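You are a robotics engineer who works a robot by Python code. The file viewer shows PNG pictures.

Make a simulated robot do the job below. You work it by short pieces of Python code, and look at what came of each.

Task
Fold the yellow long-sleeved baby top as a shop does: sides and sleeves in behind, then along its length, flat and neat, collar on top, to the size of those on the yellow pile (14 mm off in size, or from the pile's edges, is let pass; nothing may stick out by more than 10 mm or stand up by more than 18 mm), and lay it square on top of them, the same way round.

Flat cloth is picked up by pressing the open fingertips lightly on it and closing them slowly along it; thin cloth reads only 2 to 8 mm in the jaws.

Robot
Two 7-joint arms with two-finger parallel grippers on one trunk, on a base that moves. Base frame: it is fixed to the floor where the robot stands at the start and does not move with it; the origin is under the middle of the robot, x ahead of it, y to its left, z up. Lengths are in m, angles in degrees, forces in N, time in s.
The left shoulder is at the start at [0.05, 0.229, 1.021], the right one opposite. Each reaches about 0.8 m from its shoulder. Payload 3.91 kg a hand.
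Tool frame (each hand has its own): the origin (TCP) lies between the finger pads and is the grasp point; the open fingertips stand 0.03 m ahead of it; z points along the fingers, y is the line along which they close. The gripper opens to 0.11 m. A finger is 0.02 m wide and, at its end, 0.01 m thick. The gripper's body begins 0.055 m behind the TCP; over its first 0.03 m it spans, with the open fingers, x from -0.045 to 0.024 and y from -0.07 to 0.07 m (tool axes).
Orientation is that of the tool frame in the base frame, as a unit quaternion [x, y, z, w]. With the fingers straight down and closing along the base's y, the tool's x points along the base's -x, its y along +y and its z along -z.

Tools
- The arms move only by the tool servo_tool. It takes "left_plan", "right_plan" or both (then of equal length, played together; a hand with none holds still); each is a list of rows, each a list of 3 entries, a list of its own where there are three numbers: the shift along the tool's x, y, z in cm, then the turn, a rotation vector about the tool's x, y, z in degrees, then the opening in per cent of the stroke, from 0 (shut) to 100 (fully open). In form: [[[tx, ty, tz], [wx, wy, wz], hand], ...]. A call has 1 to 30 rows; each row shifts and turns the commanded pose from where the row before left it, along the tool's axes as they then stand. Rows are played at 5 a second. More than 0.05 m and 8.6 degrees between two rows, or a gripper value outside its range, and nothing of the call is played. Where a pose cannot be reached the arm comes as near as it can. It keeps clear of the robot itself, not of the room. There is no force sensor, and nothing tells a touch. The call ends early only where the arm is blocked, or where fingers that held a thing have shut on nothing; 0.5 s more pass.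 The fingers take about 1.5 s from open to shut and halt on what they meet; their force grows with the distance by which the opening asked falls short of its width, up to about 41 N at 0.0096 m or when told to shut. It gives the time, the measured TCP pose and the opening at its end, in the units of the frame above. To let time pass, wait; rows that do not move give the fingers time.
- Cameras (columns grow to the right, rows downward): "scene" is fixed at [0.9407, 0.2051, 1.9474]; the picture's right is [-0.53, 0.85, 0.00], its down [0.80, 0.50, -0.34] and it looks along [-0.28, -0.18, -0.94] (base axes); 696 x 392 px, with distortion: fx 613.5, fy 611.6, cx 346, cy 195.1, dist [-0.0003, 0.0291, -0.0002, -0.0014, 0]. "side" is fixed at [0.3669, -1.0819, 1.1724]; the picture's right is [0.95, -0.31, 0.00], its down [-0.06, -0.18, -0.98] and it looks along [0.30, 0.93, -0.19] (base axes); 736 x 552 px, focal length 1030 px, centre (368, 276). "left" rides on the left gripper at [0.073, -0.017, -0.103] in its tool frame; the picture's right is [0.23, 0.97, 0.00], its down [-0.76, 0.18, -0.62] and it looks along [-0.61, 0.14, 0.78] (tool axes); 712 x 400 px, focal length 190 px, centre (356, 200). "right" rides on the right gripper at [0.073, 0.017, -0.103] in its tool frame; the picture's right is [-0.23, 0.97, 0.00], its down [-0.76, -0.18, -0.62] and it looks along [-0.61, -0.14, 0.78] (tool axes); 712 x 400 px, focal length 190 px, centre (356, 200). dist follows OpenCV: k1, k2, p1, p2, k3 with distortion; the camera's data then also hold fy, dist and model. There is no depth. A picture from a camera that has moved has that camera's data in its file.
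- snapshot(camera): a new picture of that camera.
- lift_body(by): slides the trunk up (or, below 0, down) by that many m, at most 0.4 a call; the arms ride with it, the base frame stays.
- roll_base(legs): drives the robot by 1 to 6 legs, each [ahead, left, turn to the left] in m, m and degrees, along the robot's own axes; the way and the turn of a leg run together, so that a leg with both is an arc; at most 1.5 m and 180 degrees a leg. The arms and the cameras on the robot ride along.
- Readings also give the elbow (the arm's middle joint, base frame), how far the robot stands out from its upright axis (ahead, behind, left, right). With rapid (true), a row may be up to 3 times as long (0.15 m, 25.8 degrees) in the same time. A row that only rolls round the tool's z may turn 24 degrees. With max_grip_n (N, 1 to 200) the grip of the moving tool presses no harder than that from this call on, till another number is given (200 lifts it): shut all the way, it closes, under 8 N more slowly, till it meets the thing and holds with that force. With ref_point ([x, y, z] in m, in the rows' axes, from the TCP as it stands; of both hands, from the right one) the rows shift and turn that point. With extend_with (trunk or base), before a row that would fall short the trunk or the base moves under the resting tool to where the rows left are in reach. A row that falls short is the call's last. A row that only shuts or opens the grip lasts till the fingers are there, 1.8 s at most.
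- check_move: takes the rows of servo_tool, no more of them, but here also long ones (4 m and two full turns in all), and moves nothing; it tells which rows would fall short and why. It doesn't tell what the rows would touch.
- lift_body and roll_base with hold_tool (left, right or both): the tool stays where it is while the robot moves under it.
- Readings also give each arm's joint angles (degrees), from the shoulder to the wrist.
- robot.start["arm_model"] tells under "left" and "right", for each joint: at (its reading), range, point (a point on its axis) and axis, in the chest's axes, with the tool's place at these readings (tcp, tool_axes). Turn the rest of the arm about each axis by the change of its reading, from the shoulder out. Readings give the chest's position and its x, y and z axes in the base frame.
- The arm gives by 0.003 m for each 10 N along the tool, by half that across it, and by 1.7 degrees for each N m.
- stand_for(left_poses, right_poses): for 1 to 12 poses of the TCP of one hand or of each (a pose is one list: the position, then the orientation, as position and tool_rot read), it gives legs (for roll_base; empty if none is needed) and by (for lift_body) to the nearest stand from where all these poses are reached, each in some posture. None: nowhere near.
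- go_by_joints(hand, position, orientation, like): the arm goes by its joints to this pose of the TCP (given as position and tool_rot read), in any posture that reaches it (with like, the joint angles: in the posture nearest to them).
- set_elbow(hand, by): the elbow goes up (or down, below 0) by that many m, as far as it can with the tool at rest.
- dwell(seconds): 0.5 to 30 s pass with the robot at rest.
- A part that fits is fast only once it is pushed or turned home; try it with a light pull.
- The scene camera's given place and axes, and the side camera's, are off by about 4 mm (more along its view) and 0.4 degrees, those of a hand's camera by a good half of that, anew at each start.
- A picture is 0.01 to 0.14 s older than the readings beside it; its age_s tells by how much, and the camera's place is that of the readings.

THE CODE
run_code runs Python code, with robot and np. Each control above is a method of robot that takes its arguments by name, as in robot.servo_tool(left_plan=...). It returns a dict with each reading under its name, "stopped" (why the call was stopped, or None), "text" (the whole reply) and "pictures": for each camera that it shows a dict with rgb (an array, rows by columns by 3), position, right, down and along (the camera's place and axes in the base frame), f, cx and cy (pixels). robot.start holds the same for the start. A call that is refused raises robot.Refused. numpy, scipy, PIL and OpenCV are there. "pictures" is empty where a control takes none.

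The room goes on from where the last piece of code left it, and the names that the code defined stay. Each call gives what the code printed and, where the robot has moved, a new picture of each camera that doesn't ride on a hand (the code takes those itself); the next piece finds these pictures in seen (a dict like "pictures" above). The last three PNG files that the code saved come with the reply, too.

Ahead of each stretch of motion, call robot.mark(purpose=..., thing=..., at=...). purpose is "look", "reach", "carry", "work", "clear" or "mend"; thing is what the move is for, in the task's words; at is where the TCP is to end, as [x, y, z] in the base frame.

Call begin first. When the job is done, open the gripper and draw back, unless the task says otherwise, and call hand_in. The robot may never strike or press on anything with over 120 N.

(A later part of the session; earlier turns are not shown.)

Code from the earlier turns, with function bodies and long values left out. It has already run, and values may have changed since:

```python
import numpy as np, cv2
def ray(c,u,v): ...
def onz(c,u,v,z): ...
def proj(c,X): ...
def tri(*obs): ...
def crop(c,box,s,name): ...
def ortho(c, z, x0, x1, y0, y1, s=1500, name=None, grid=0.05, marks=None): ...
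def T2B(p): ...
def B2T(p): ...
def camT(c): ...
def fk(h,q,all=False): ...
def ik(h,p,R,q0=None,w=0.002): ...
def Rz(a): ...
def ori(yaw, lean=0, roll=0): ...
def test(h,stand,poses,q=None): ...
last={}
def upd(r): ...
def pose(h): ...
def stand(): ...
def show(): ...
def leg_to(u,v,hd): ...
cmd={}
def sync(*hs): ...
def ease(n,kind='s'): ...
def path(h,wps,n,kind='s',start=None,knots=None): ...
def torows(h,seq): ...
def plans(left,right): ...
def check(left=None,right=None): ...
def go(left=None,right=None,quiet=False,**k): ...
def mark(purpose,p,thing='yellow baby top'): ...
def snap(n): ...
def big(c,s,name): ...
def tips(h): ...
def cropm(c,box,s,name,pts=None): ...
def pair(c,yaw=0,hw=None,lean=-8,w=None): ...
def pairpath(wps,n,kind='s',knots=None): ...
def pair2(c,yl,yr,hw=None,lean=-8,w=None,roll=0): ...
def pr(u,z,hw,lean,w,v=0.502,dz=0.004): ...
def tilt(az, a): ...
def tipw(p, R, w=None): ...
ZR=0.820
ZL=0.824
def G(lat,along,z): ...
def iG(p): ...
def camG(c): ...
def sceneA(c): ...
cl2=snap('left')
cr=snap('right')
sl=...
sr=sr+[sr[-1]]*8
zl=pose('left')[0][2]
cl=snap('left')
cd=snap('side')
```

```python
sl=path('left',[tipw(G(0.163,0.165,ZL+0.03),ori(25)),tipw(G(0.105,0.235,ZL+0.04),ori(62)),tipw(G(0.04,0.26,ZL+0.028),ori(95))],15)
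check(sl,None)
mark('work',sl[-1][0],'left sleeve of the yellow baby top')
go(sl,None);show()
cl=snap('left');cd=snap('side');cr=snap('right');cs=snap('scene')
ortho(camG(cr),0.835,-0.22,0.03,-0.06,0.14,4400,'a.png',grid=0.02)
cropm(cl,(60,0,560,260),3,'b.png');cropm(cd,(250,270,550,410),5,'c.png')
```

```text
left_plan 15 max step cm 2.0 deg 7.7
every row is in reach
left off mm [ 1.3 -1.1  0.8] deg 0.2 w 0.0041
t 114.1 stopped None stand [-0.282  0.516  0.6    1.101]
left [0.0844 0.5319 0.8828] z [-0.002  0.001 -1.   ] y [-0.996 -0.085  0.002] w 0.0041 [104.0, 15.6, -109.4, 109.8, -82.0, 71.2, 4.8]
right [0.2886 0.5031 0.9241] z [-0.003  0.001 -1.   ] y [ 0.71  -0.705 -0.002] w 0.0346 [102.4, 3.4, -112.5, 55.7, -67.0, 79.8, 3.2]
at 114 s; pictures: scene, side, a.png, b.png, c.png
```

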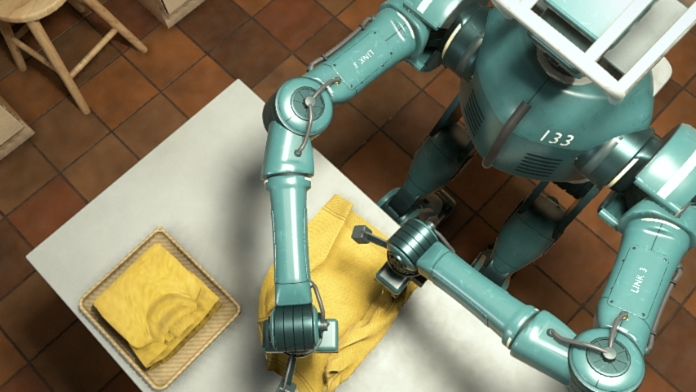

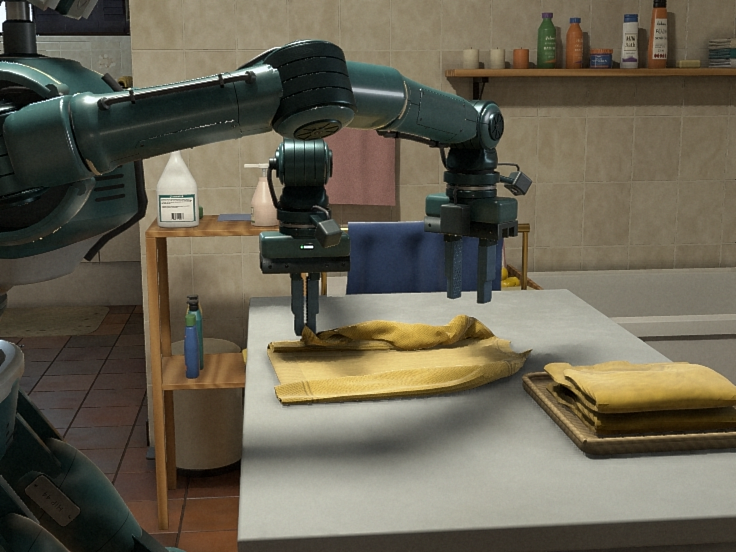

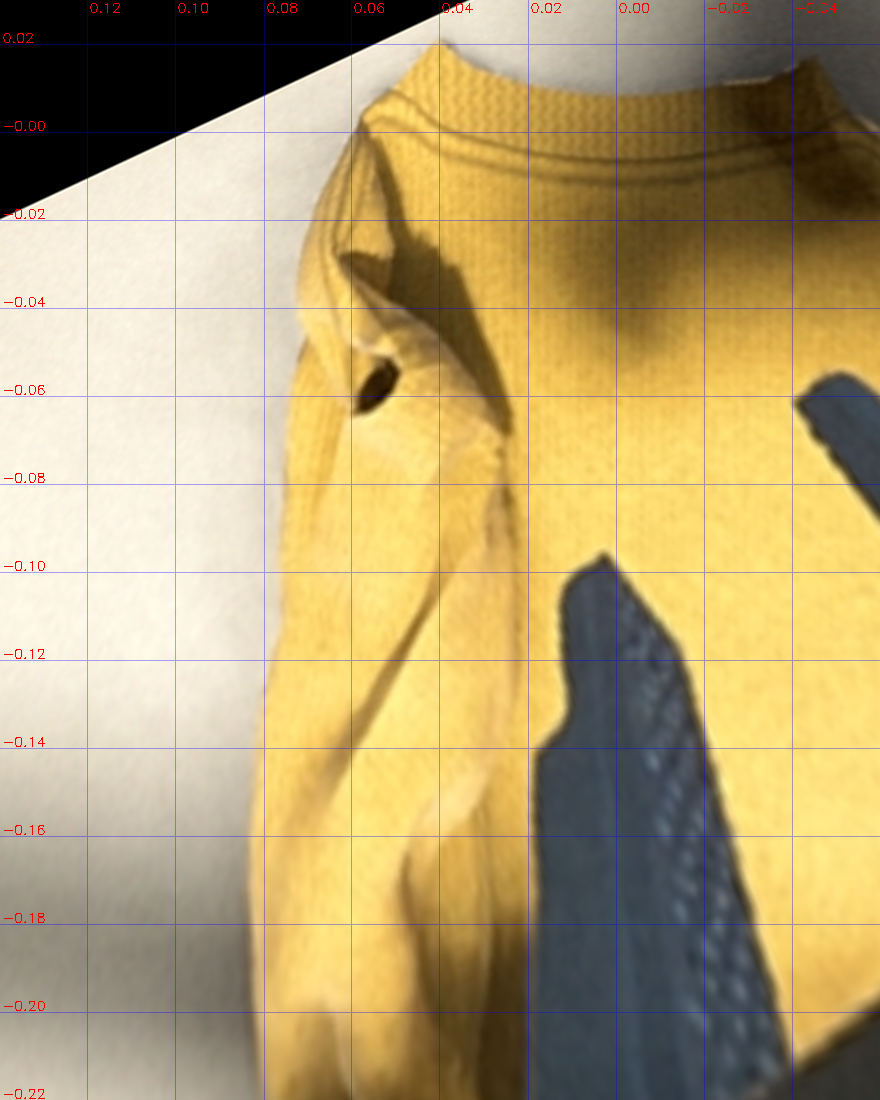

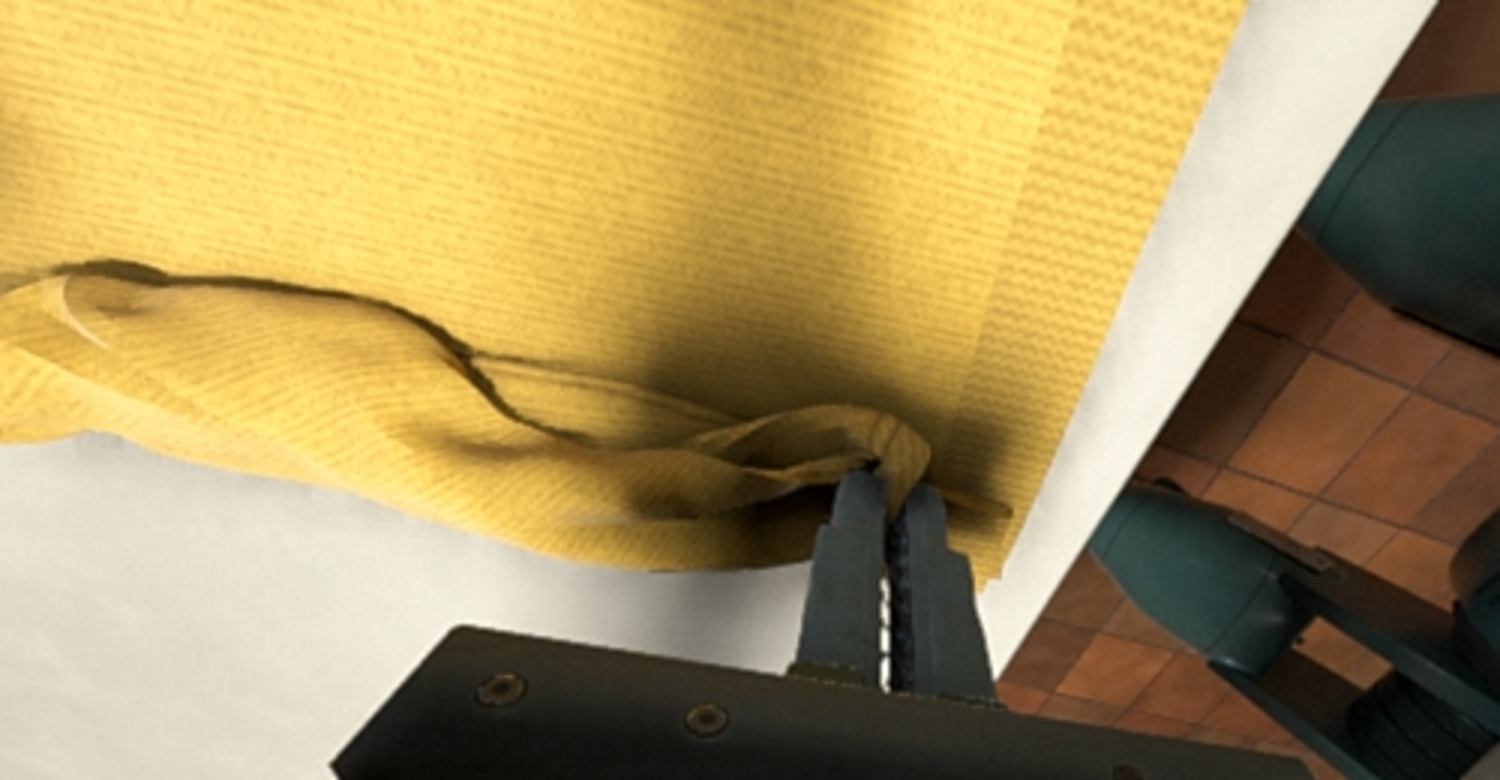

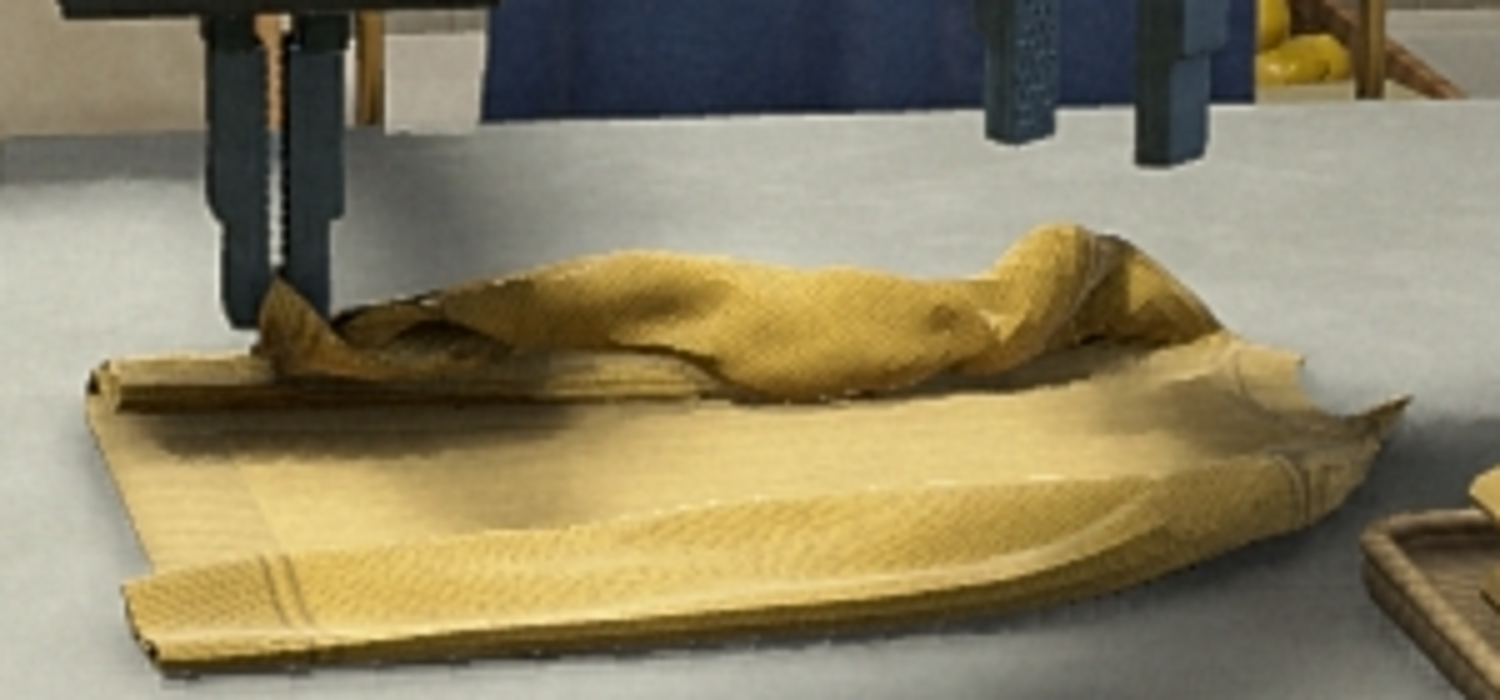

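```python
sl=path('left',[tipw(G(0.014,0.266,ZL+0.018),ori(103))],8)
sr=path('right',[tipw(G(0.035,0.047,ZR+0.062),ori(-129),0.038),tipw(G(0.046,0.044,ZR+0.045),ori(-128),0.038)],8)
check(sl,sr)
mark('reach',G(0.046,0.044,0.866),'left shoulder of the yellow baby top')
go(sl,sr);show()
cl=snap('left');cd=snap('side');cr=snap('right')
cropm(cr,(220,0,500,240),4,'a.png')
cropm(cl,(0,0,500,260),3,'b.png');cropm(cd,(250,270,550,410),5,'c.png')
```

```text
left_plan 8 max step cm 0.5 deg 1.3
right_plan 8 max step cm 1.2 deg 1.3
every row is in reach
left off mm [ 0.7 -1.   0.8] deg 0.3 w 0.0041
right off mm [-0.1  0.3 -1. ] deg 0.2 w 0.0377
t 116.5 stopped None stand [-0.282  0.516  0.6    1.101]
left [0.0809 0.5055 0.8728] z [ 0.002 -0.004 -1.   ] y [-0.975 -0.223 -0.001] w 0.0041 [102.6, 10.6, -109.5, 106.7, -82.7, 70.2, 14.9]
right [0.2966 0.5656 0.894 ] z [-0.003  0.001 -1.   ] y [ 0.789 -0.614 -0.003] w 0.0377 [95.6, -10.7, -111.9, 36.4, -68.1, 81.3, -7.1]
at 117 s; pictures: scene, side, a.png, b.png, c.png
```

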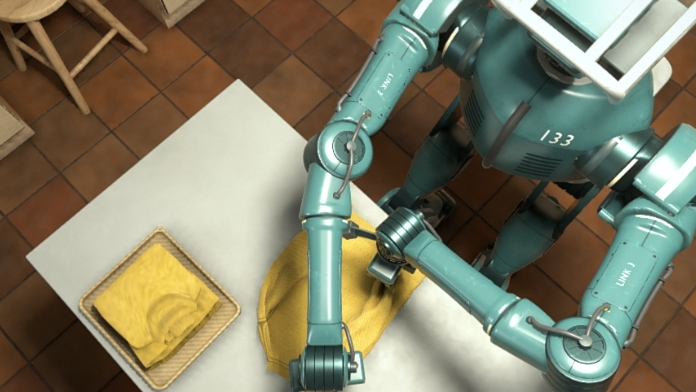

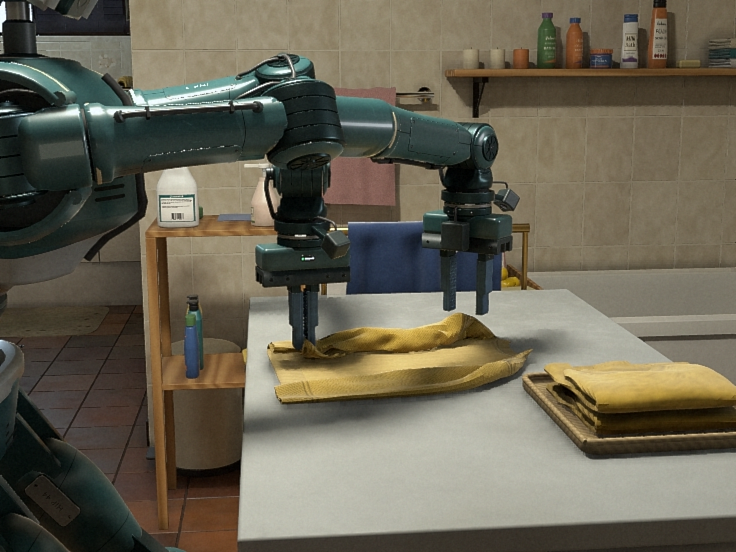

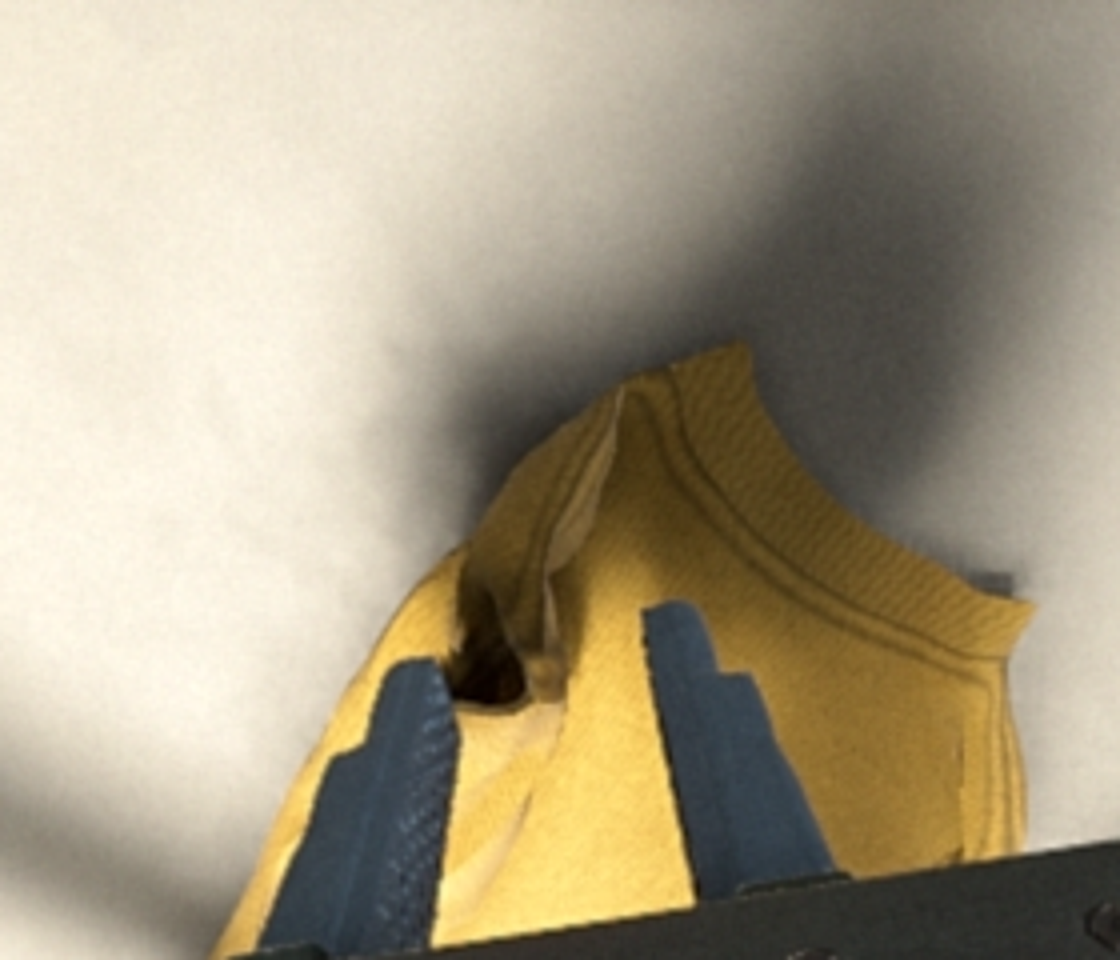

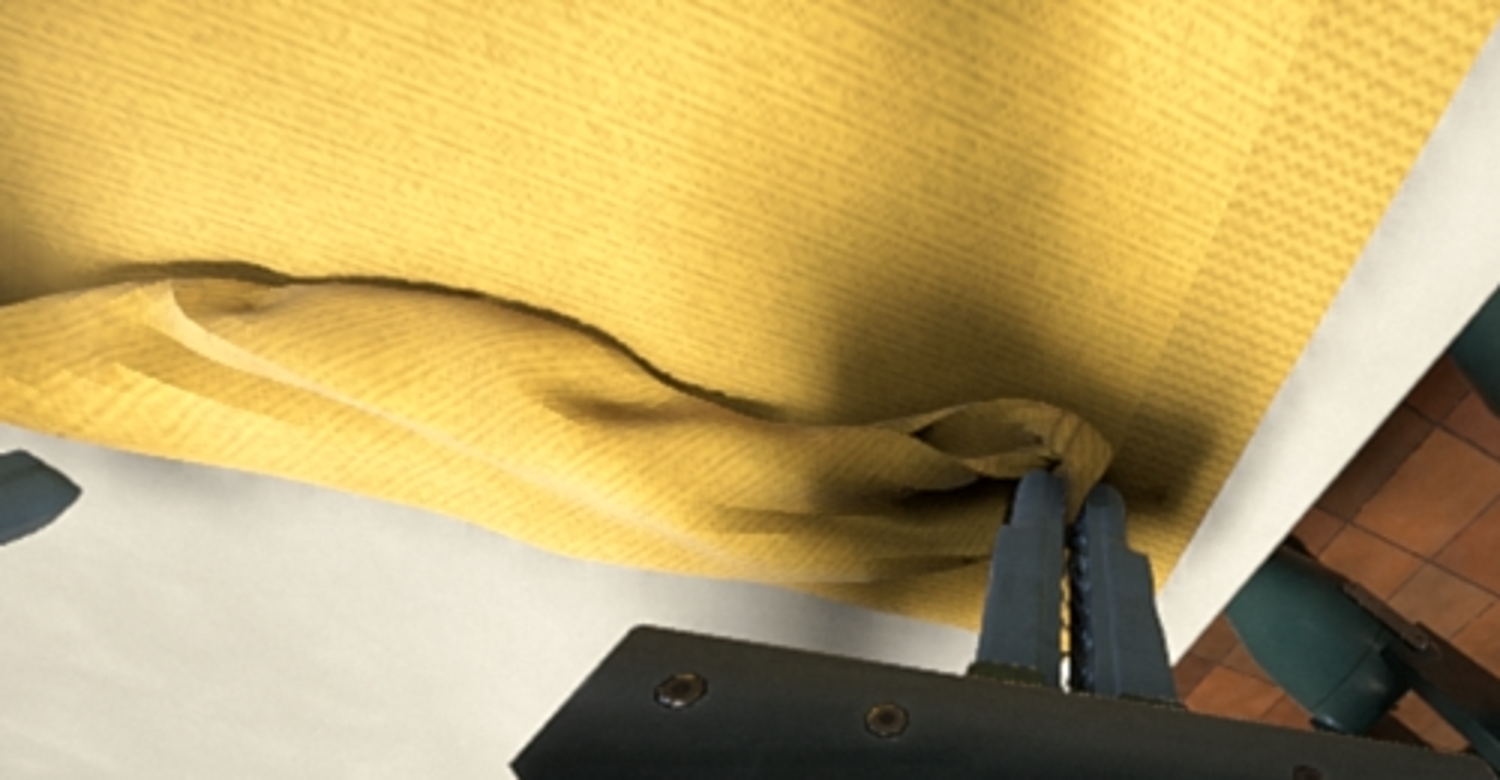

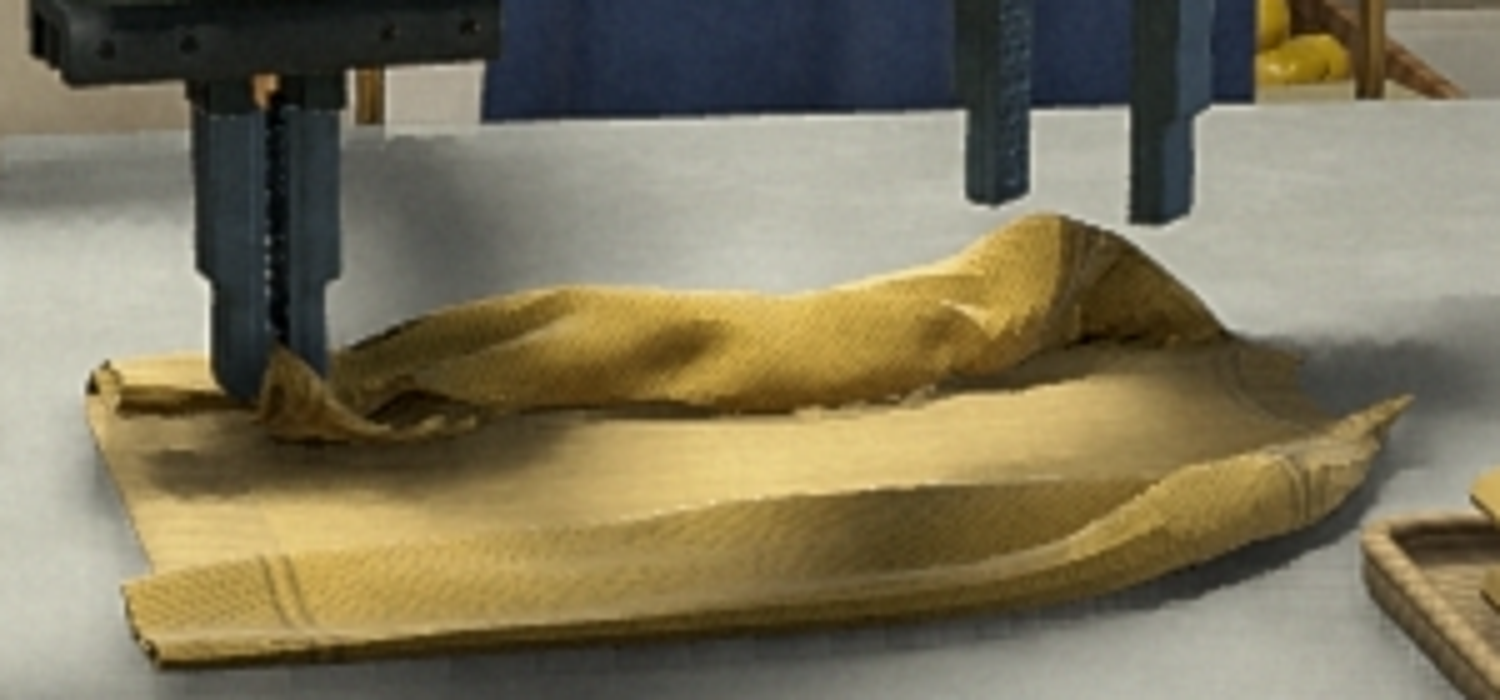

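```python
sr=path('right',[tipw(G(0.048,0.047,ZR+0.019),tilt(40,6)@ori(-128),0.036),tipw(G(0.047,0.045,ZR+0.018),tilt(40,7)@ori(-128),0.0)],10,'l',knots=[0.4,1.0])
go(None,sr)
if last['right_grip_width']>0.0012:
    sr=path('right',[tipw(G(0.049,0.032,ZR+0.019),tilt(40,12)@ori(-122)),tipw(G(0.047,0.024,ZR+0.012),tilt(40,15)@ori(-116))],7)
    check(None,sr)
    mark('work',sr[-1][0],'left shoulder of the yellow baby top')
    go(None,sr)
show()
cl=snap('left');cd=snap('side');cr=snap('right')
cropm(cr,(220,0,500,240),4,'a.png')
cropm(cl,(0,0,500,260),3,'b.png');cropm(cd,(250,270,550,410),5,'c.png')
```

```text
right off mm [ 0.1  0.5 -1.6] deg 0.1 w 0.0031
right_plan 7 max step cm 0.4 deg 2.7
every row is in reach
right off mm [-0.4  0.9 -1.2] deg 0.1 w 0.0031
t 120.8 stopped None stand [-0.282  0.516  0.6    1.102]
left [0.0812 0.5058 0.8728] z [ 0.005 -0.003 -1.   ] y [-0.975 -0.221 -0.004] w 0.0041 [102.5, 10.6, -109.6, 106.6, -82.8, 70.1, 14.9]
right [0.3101 0.5647 0.8598] z [ 0.198  0.165 -0.966] y [ 0.888 -0.447  0.106] w 0.0031 [95.3, -0.5, -114.1, 55.6, -75.1, 59.0, -9.7]
at 121 s; pictures: scene, side, a.png, b.png, c.png
```

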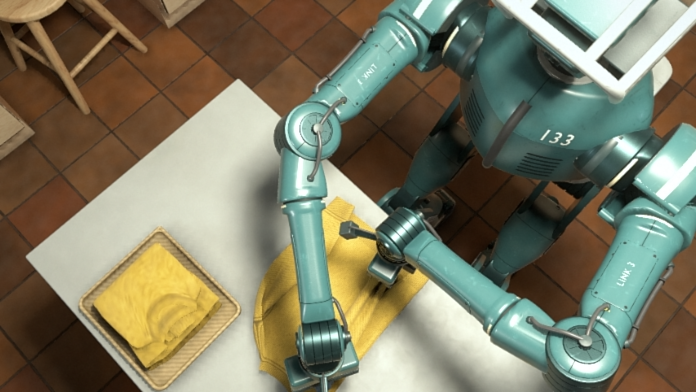

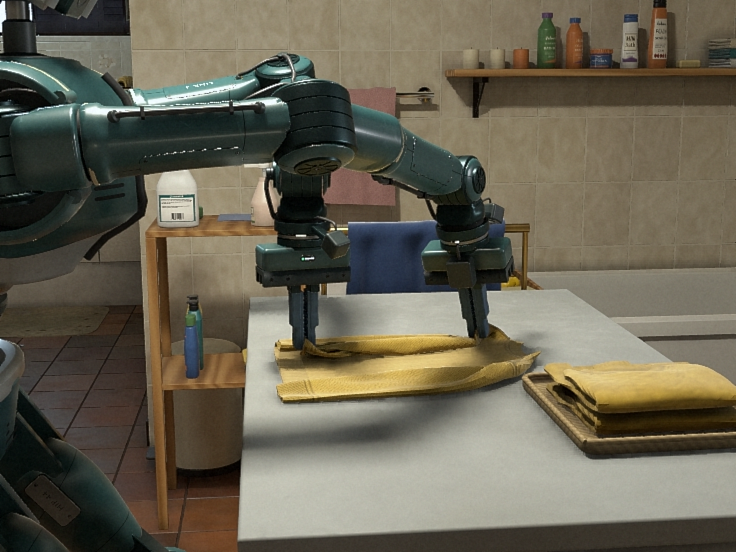

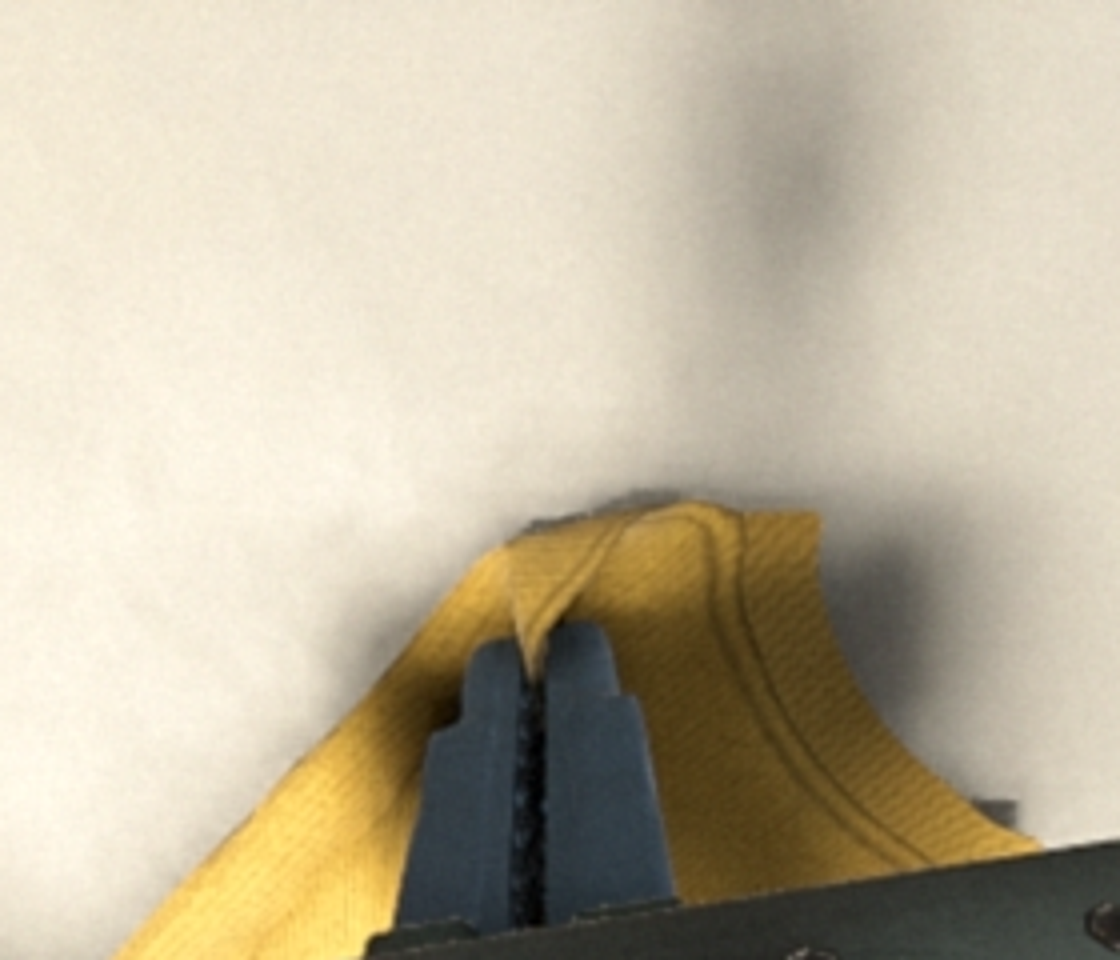

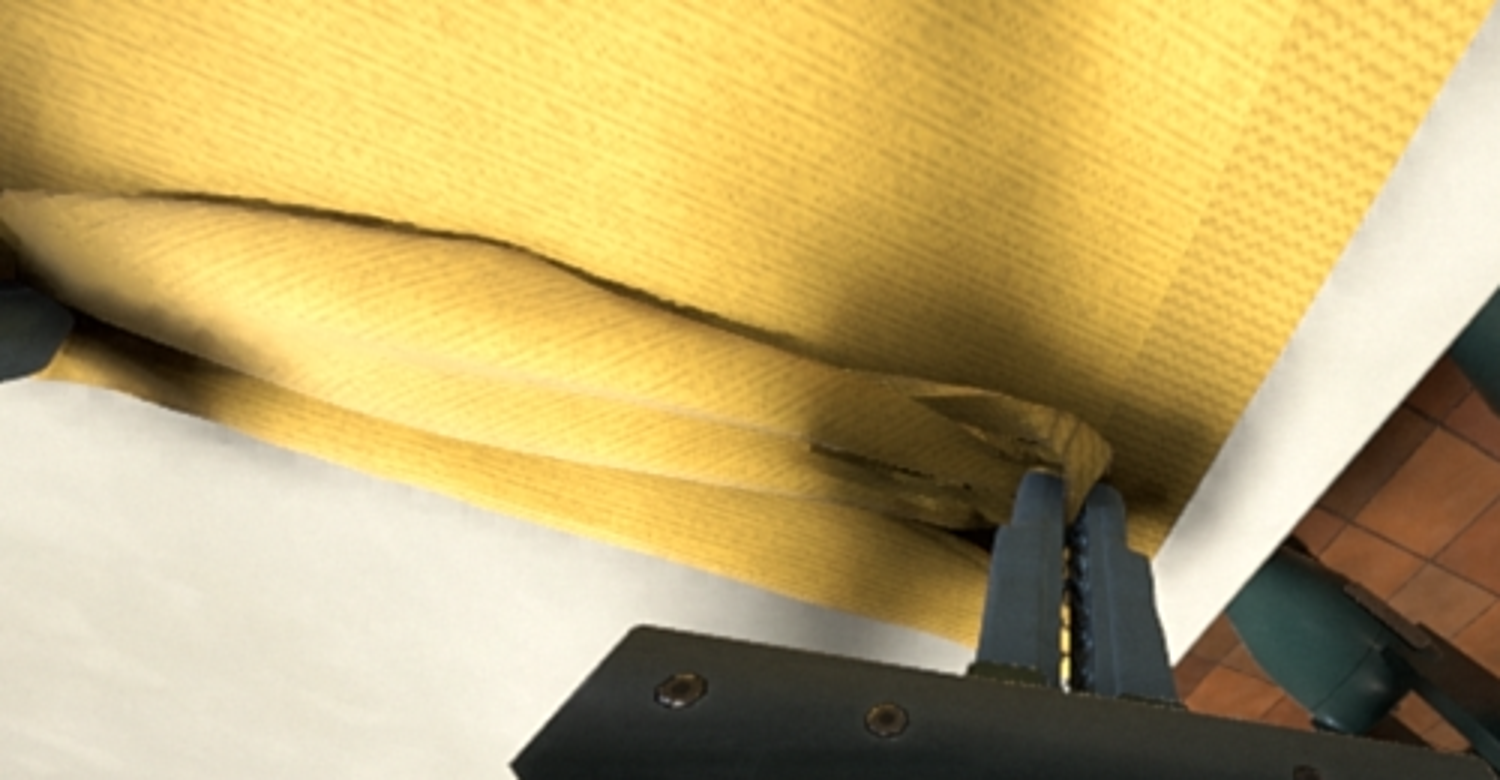

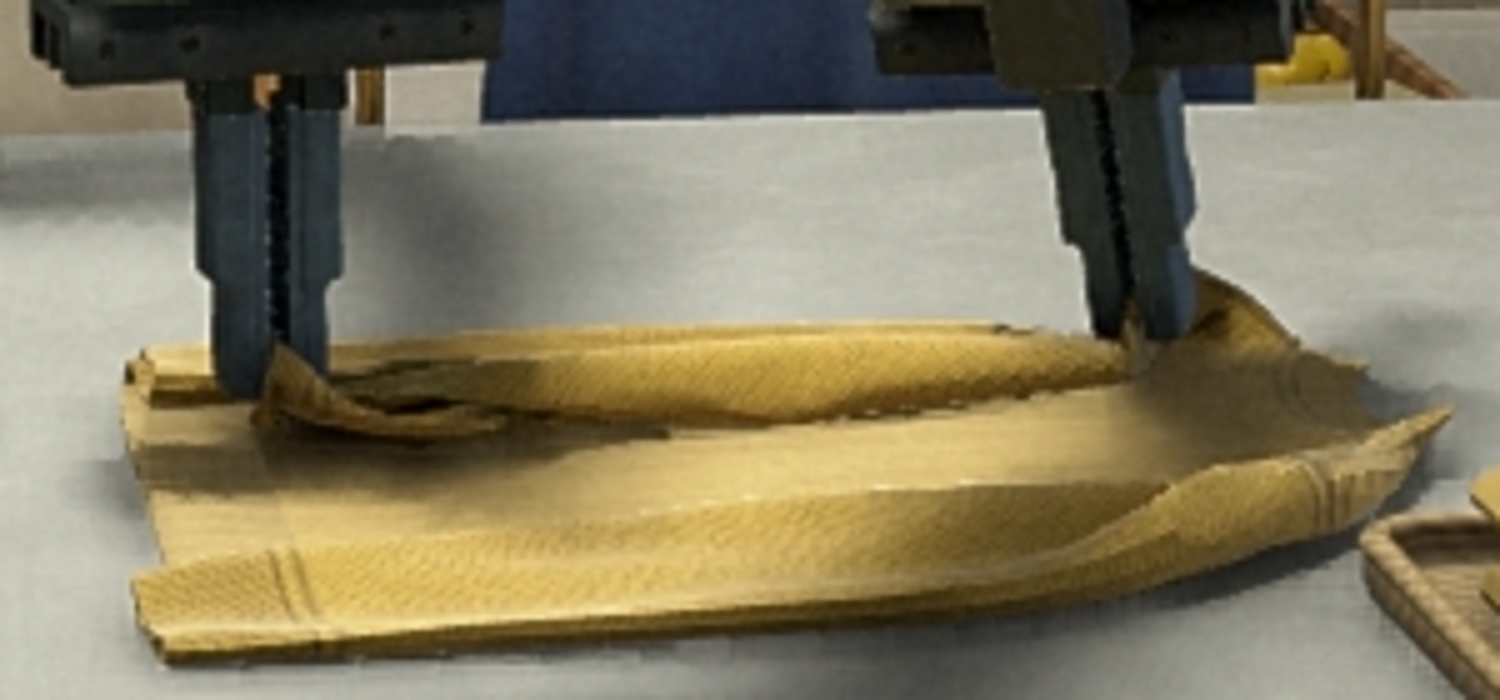

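```python
mark('clear',G(0.03,0.26,0.91),'left sleeve of the yellow baby top')
sl=path('left',[tipw(G(0.016,0.258,ZL+0.012),ori(103),0.0),tipw(G(0.016,0.259,ZL+0.013),ori(103),0.024),tipw(G(0.04,0.262,ZL+0.06),ori(103),0.024)],9,'l',knots=[0.25,0.6,1.0])
sr=path('right',[tipw(G(0.046,0.025,ZR+0.011),tilt(40,15)@ori(-116),0.0),tipw(G(0.045,0.025,ZR+0.013),tilt(40,15)@ori(-116),0.02),tipw(G(0.035,0.04,ZR+0.055),tilt(40,10)@ori(-125),0.02)],9,'l',knots=[0.25,0.6,1.0])
go(sl,sr);show()
cl=snap('left');cd=snap('side');cr=snap('right')
ortho(camG(cr),0.832,-0.2,0.05,-0.1,0.14,4000,'a.png',grid=0.02)
ortho(camG(cl),0.832,-0.34,-0.06,-0.1,0.14,4000,'b.png',grid=0.02);cropm(cd,(250,270,550,410),5,'c.png')
```

```text
left off mm [ 1.  -0.1  0.5] deg 0.3 w 0.0239
right off mm [-0.2  0.6 -0.9] deg 0.3 w 0.0209
t 123.6 stopped None stand [-0.282  0.516  0.6    1.101]
left [0.0821 0.5326 0.9145] z [ 0.002 -0.001 -1.   ] y [-0.975 -0.221 -0.001] w 0.0239 [107.8, 16.6, -107.4, 110.8, -77.9, 72.9, 11.9]
right [0.2979 0.5521 0.9036] z [ 0.135  0.109 -0.985] y [ 0.818 -0.574  0.049] w 0.0209 [100.5, 0.7, -112.7, 57.5, -71.2, 67.5, -1.5]
at 124 s; pictures: scene, side, a.png, b.png, c.png
```

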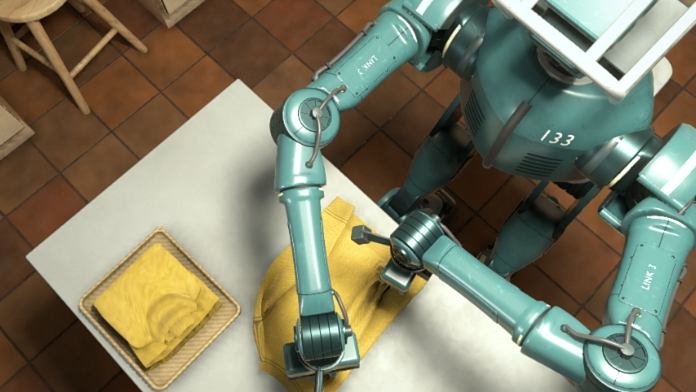

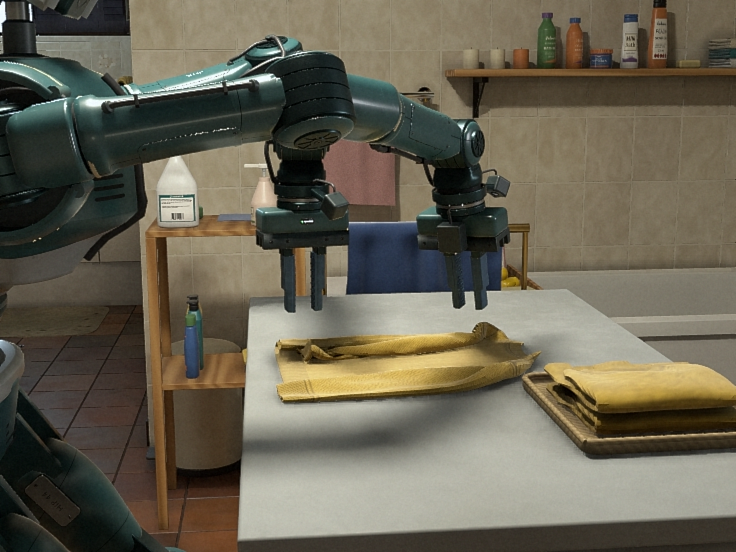

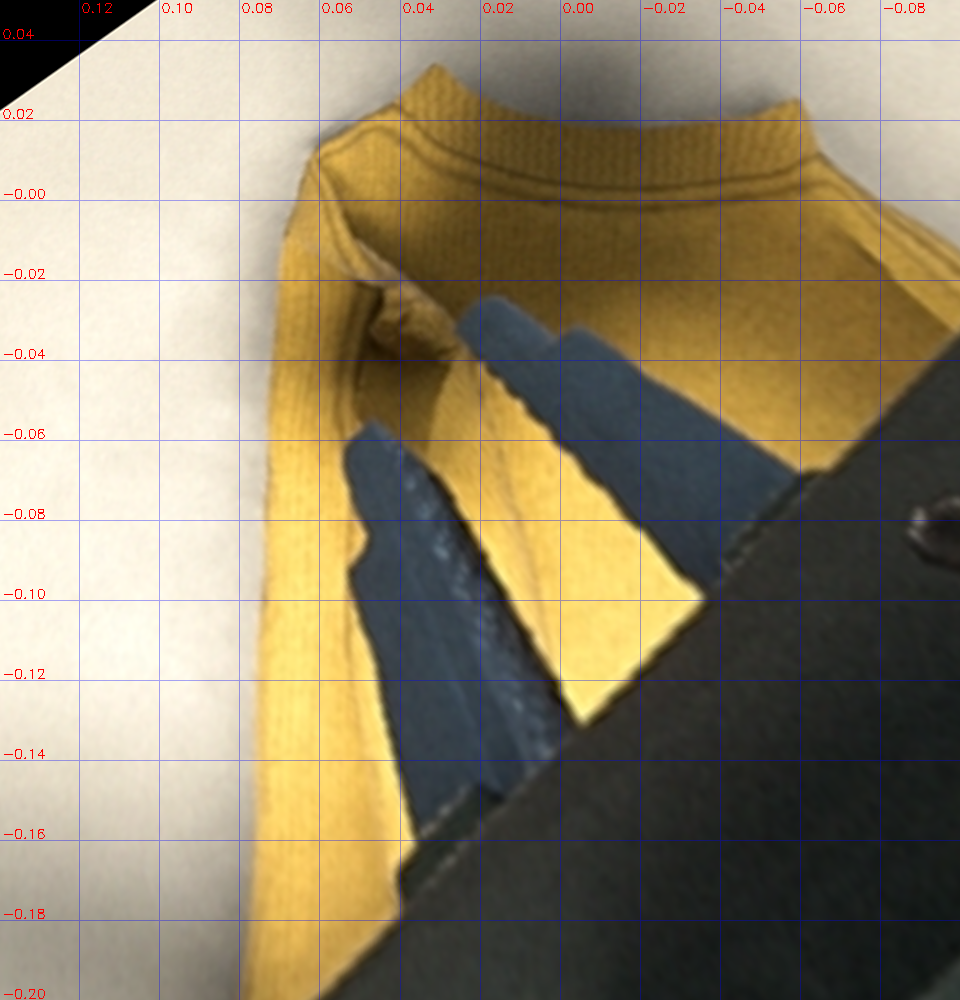

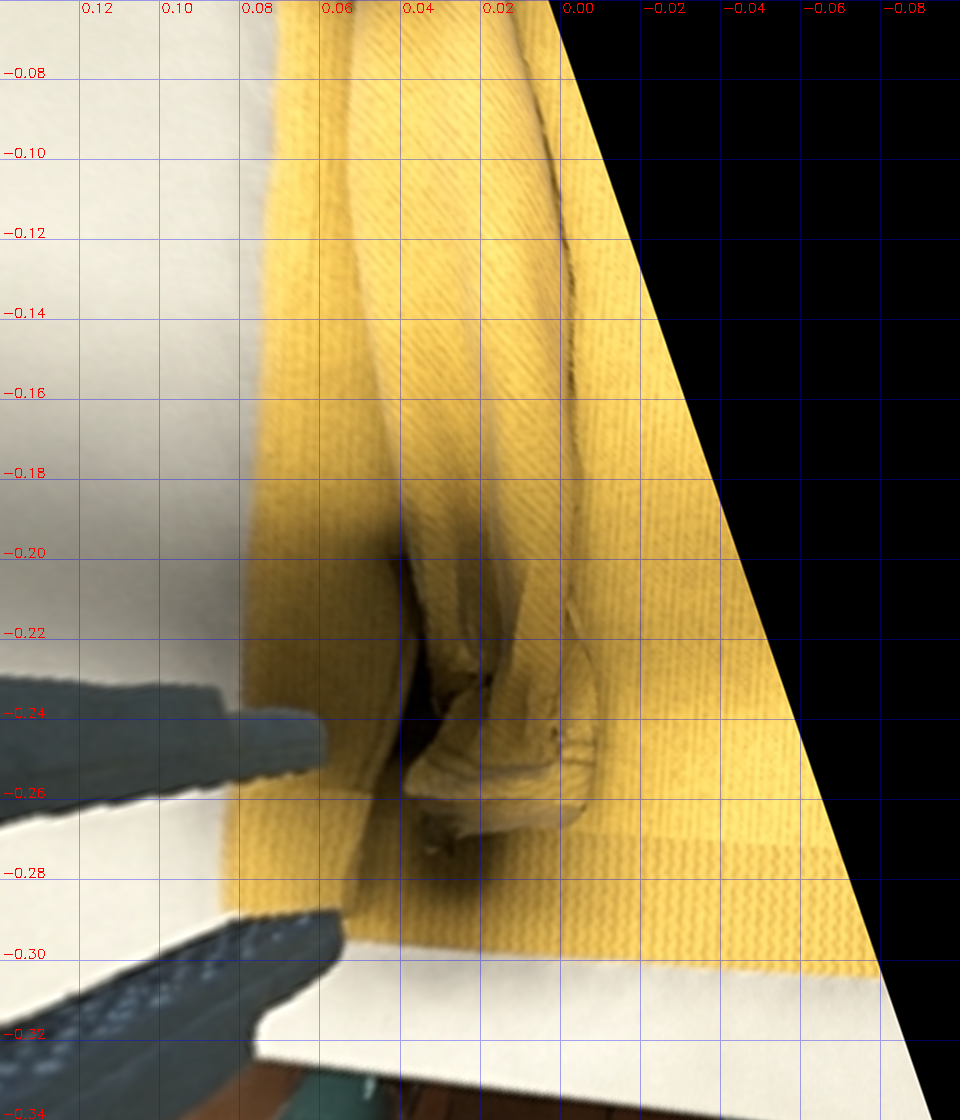

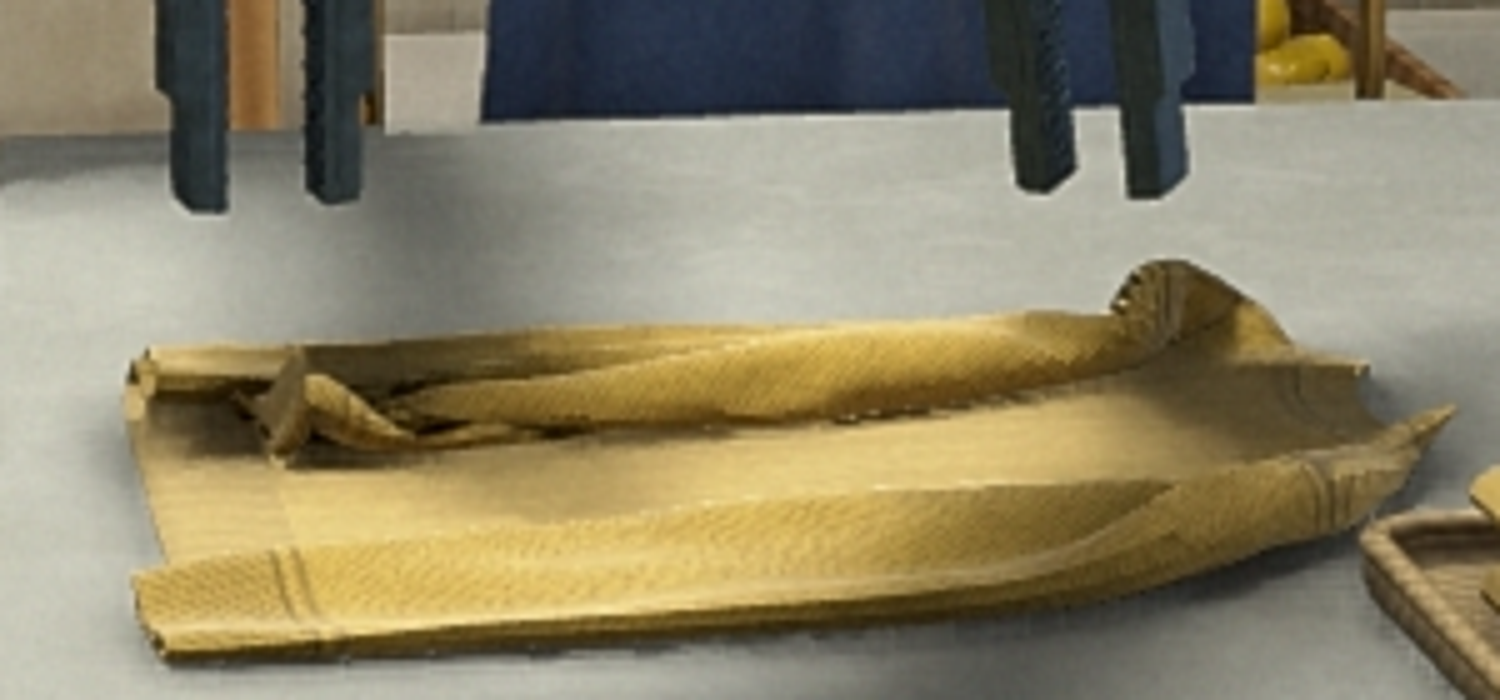

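```python
mark('work',G(0.018,0.264,0.858),'left sleeve of the yellow baby top')
sl=path('left',[tipw(G(0.018,0.250,ZL+0.03),ori(98),0.006),tipw(G(0.018,0.259,ZL+0.012),ori(96),0.006),tipw(G(0.018,0.263,ZL+0.003),ori(96),0.006)],9,'l',knots=[0.45,0.75,1.0])
sr=path('right',[tipw(G(0.056,0.017,ZR+0.036),tilt(40,11)@ori(-125),0.006),tipw(G(0.046,0.02,ZR+0.017),tilt(40,10)@ori(-125),0.006),tipw(G(0.042,0.021,ZR+0.006),tilt(40,9)@ori(-125),0.006)],9,'l',knots=[0.45,0.75,1.0])
check(sl,sr)
go(sl,sr);show()
cd=snap('side');cropm(cd,(250,270,550,410),5,'a.png')
sl=path('left',[tipw(G(0.02,0.262,ZL+0.05),ori(96),0.012)],4)
sr=path('right',[tipw(G(0.03,0.03,ZR+0.055),tilt(40,8)@ori(-127),0.012)],4)
go(sl,sr)
cd=snap('side');cr=snap('right');cropm(cd,(250,270,550,410),5,'b.png')
ortho(camG(cr),0.832,-0.2,0.05,-0.1,0.14,4000,'c.png',grid=0.02)
```

```text
left_plan 9 max step cm 1.3 deg 1.2
right_plan 9 max step cm 1.3 deg 0.4
every row is in reach
left off mm [ 1.  -0.9  1.8] deg 0.2 w 0.0055
right off mm [0.1 0.1 0.1] deg 0.2 w 0.0057
t 125.9 stopped None stand [-0.282  0.516  0.6    1.101]
left [0.0838 0.5099 0.8588] z [ 0.001  0.002 -1.   ] y [-0.994 -0.106 -0.001] w 0.0055 [101.2, 10.9, -111.0, 106.2, -84.3, 69.1, 7.7]
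right [0.3166 0.5612 0.8557] z [ 0.121  0.099 -0.988] y [ 0.818 -0.573  0.042] w 0.0057 [92.8, -5.6, -113.3, 43.6, -71.8, 67.1, -7.9]
left off mm [ 0.8 -0.3  1. ] deg 0.2 w 0.0118
right off mm [ 0.3  0.5 -1.1] deg 0.4 w 0.0123
at 127 s; pictures: scene, side, a.png, b.png, c.png
```

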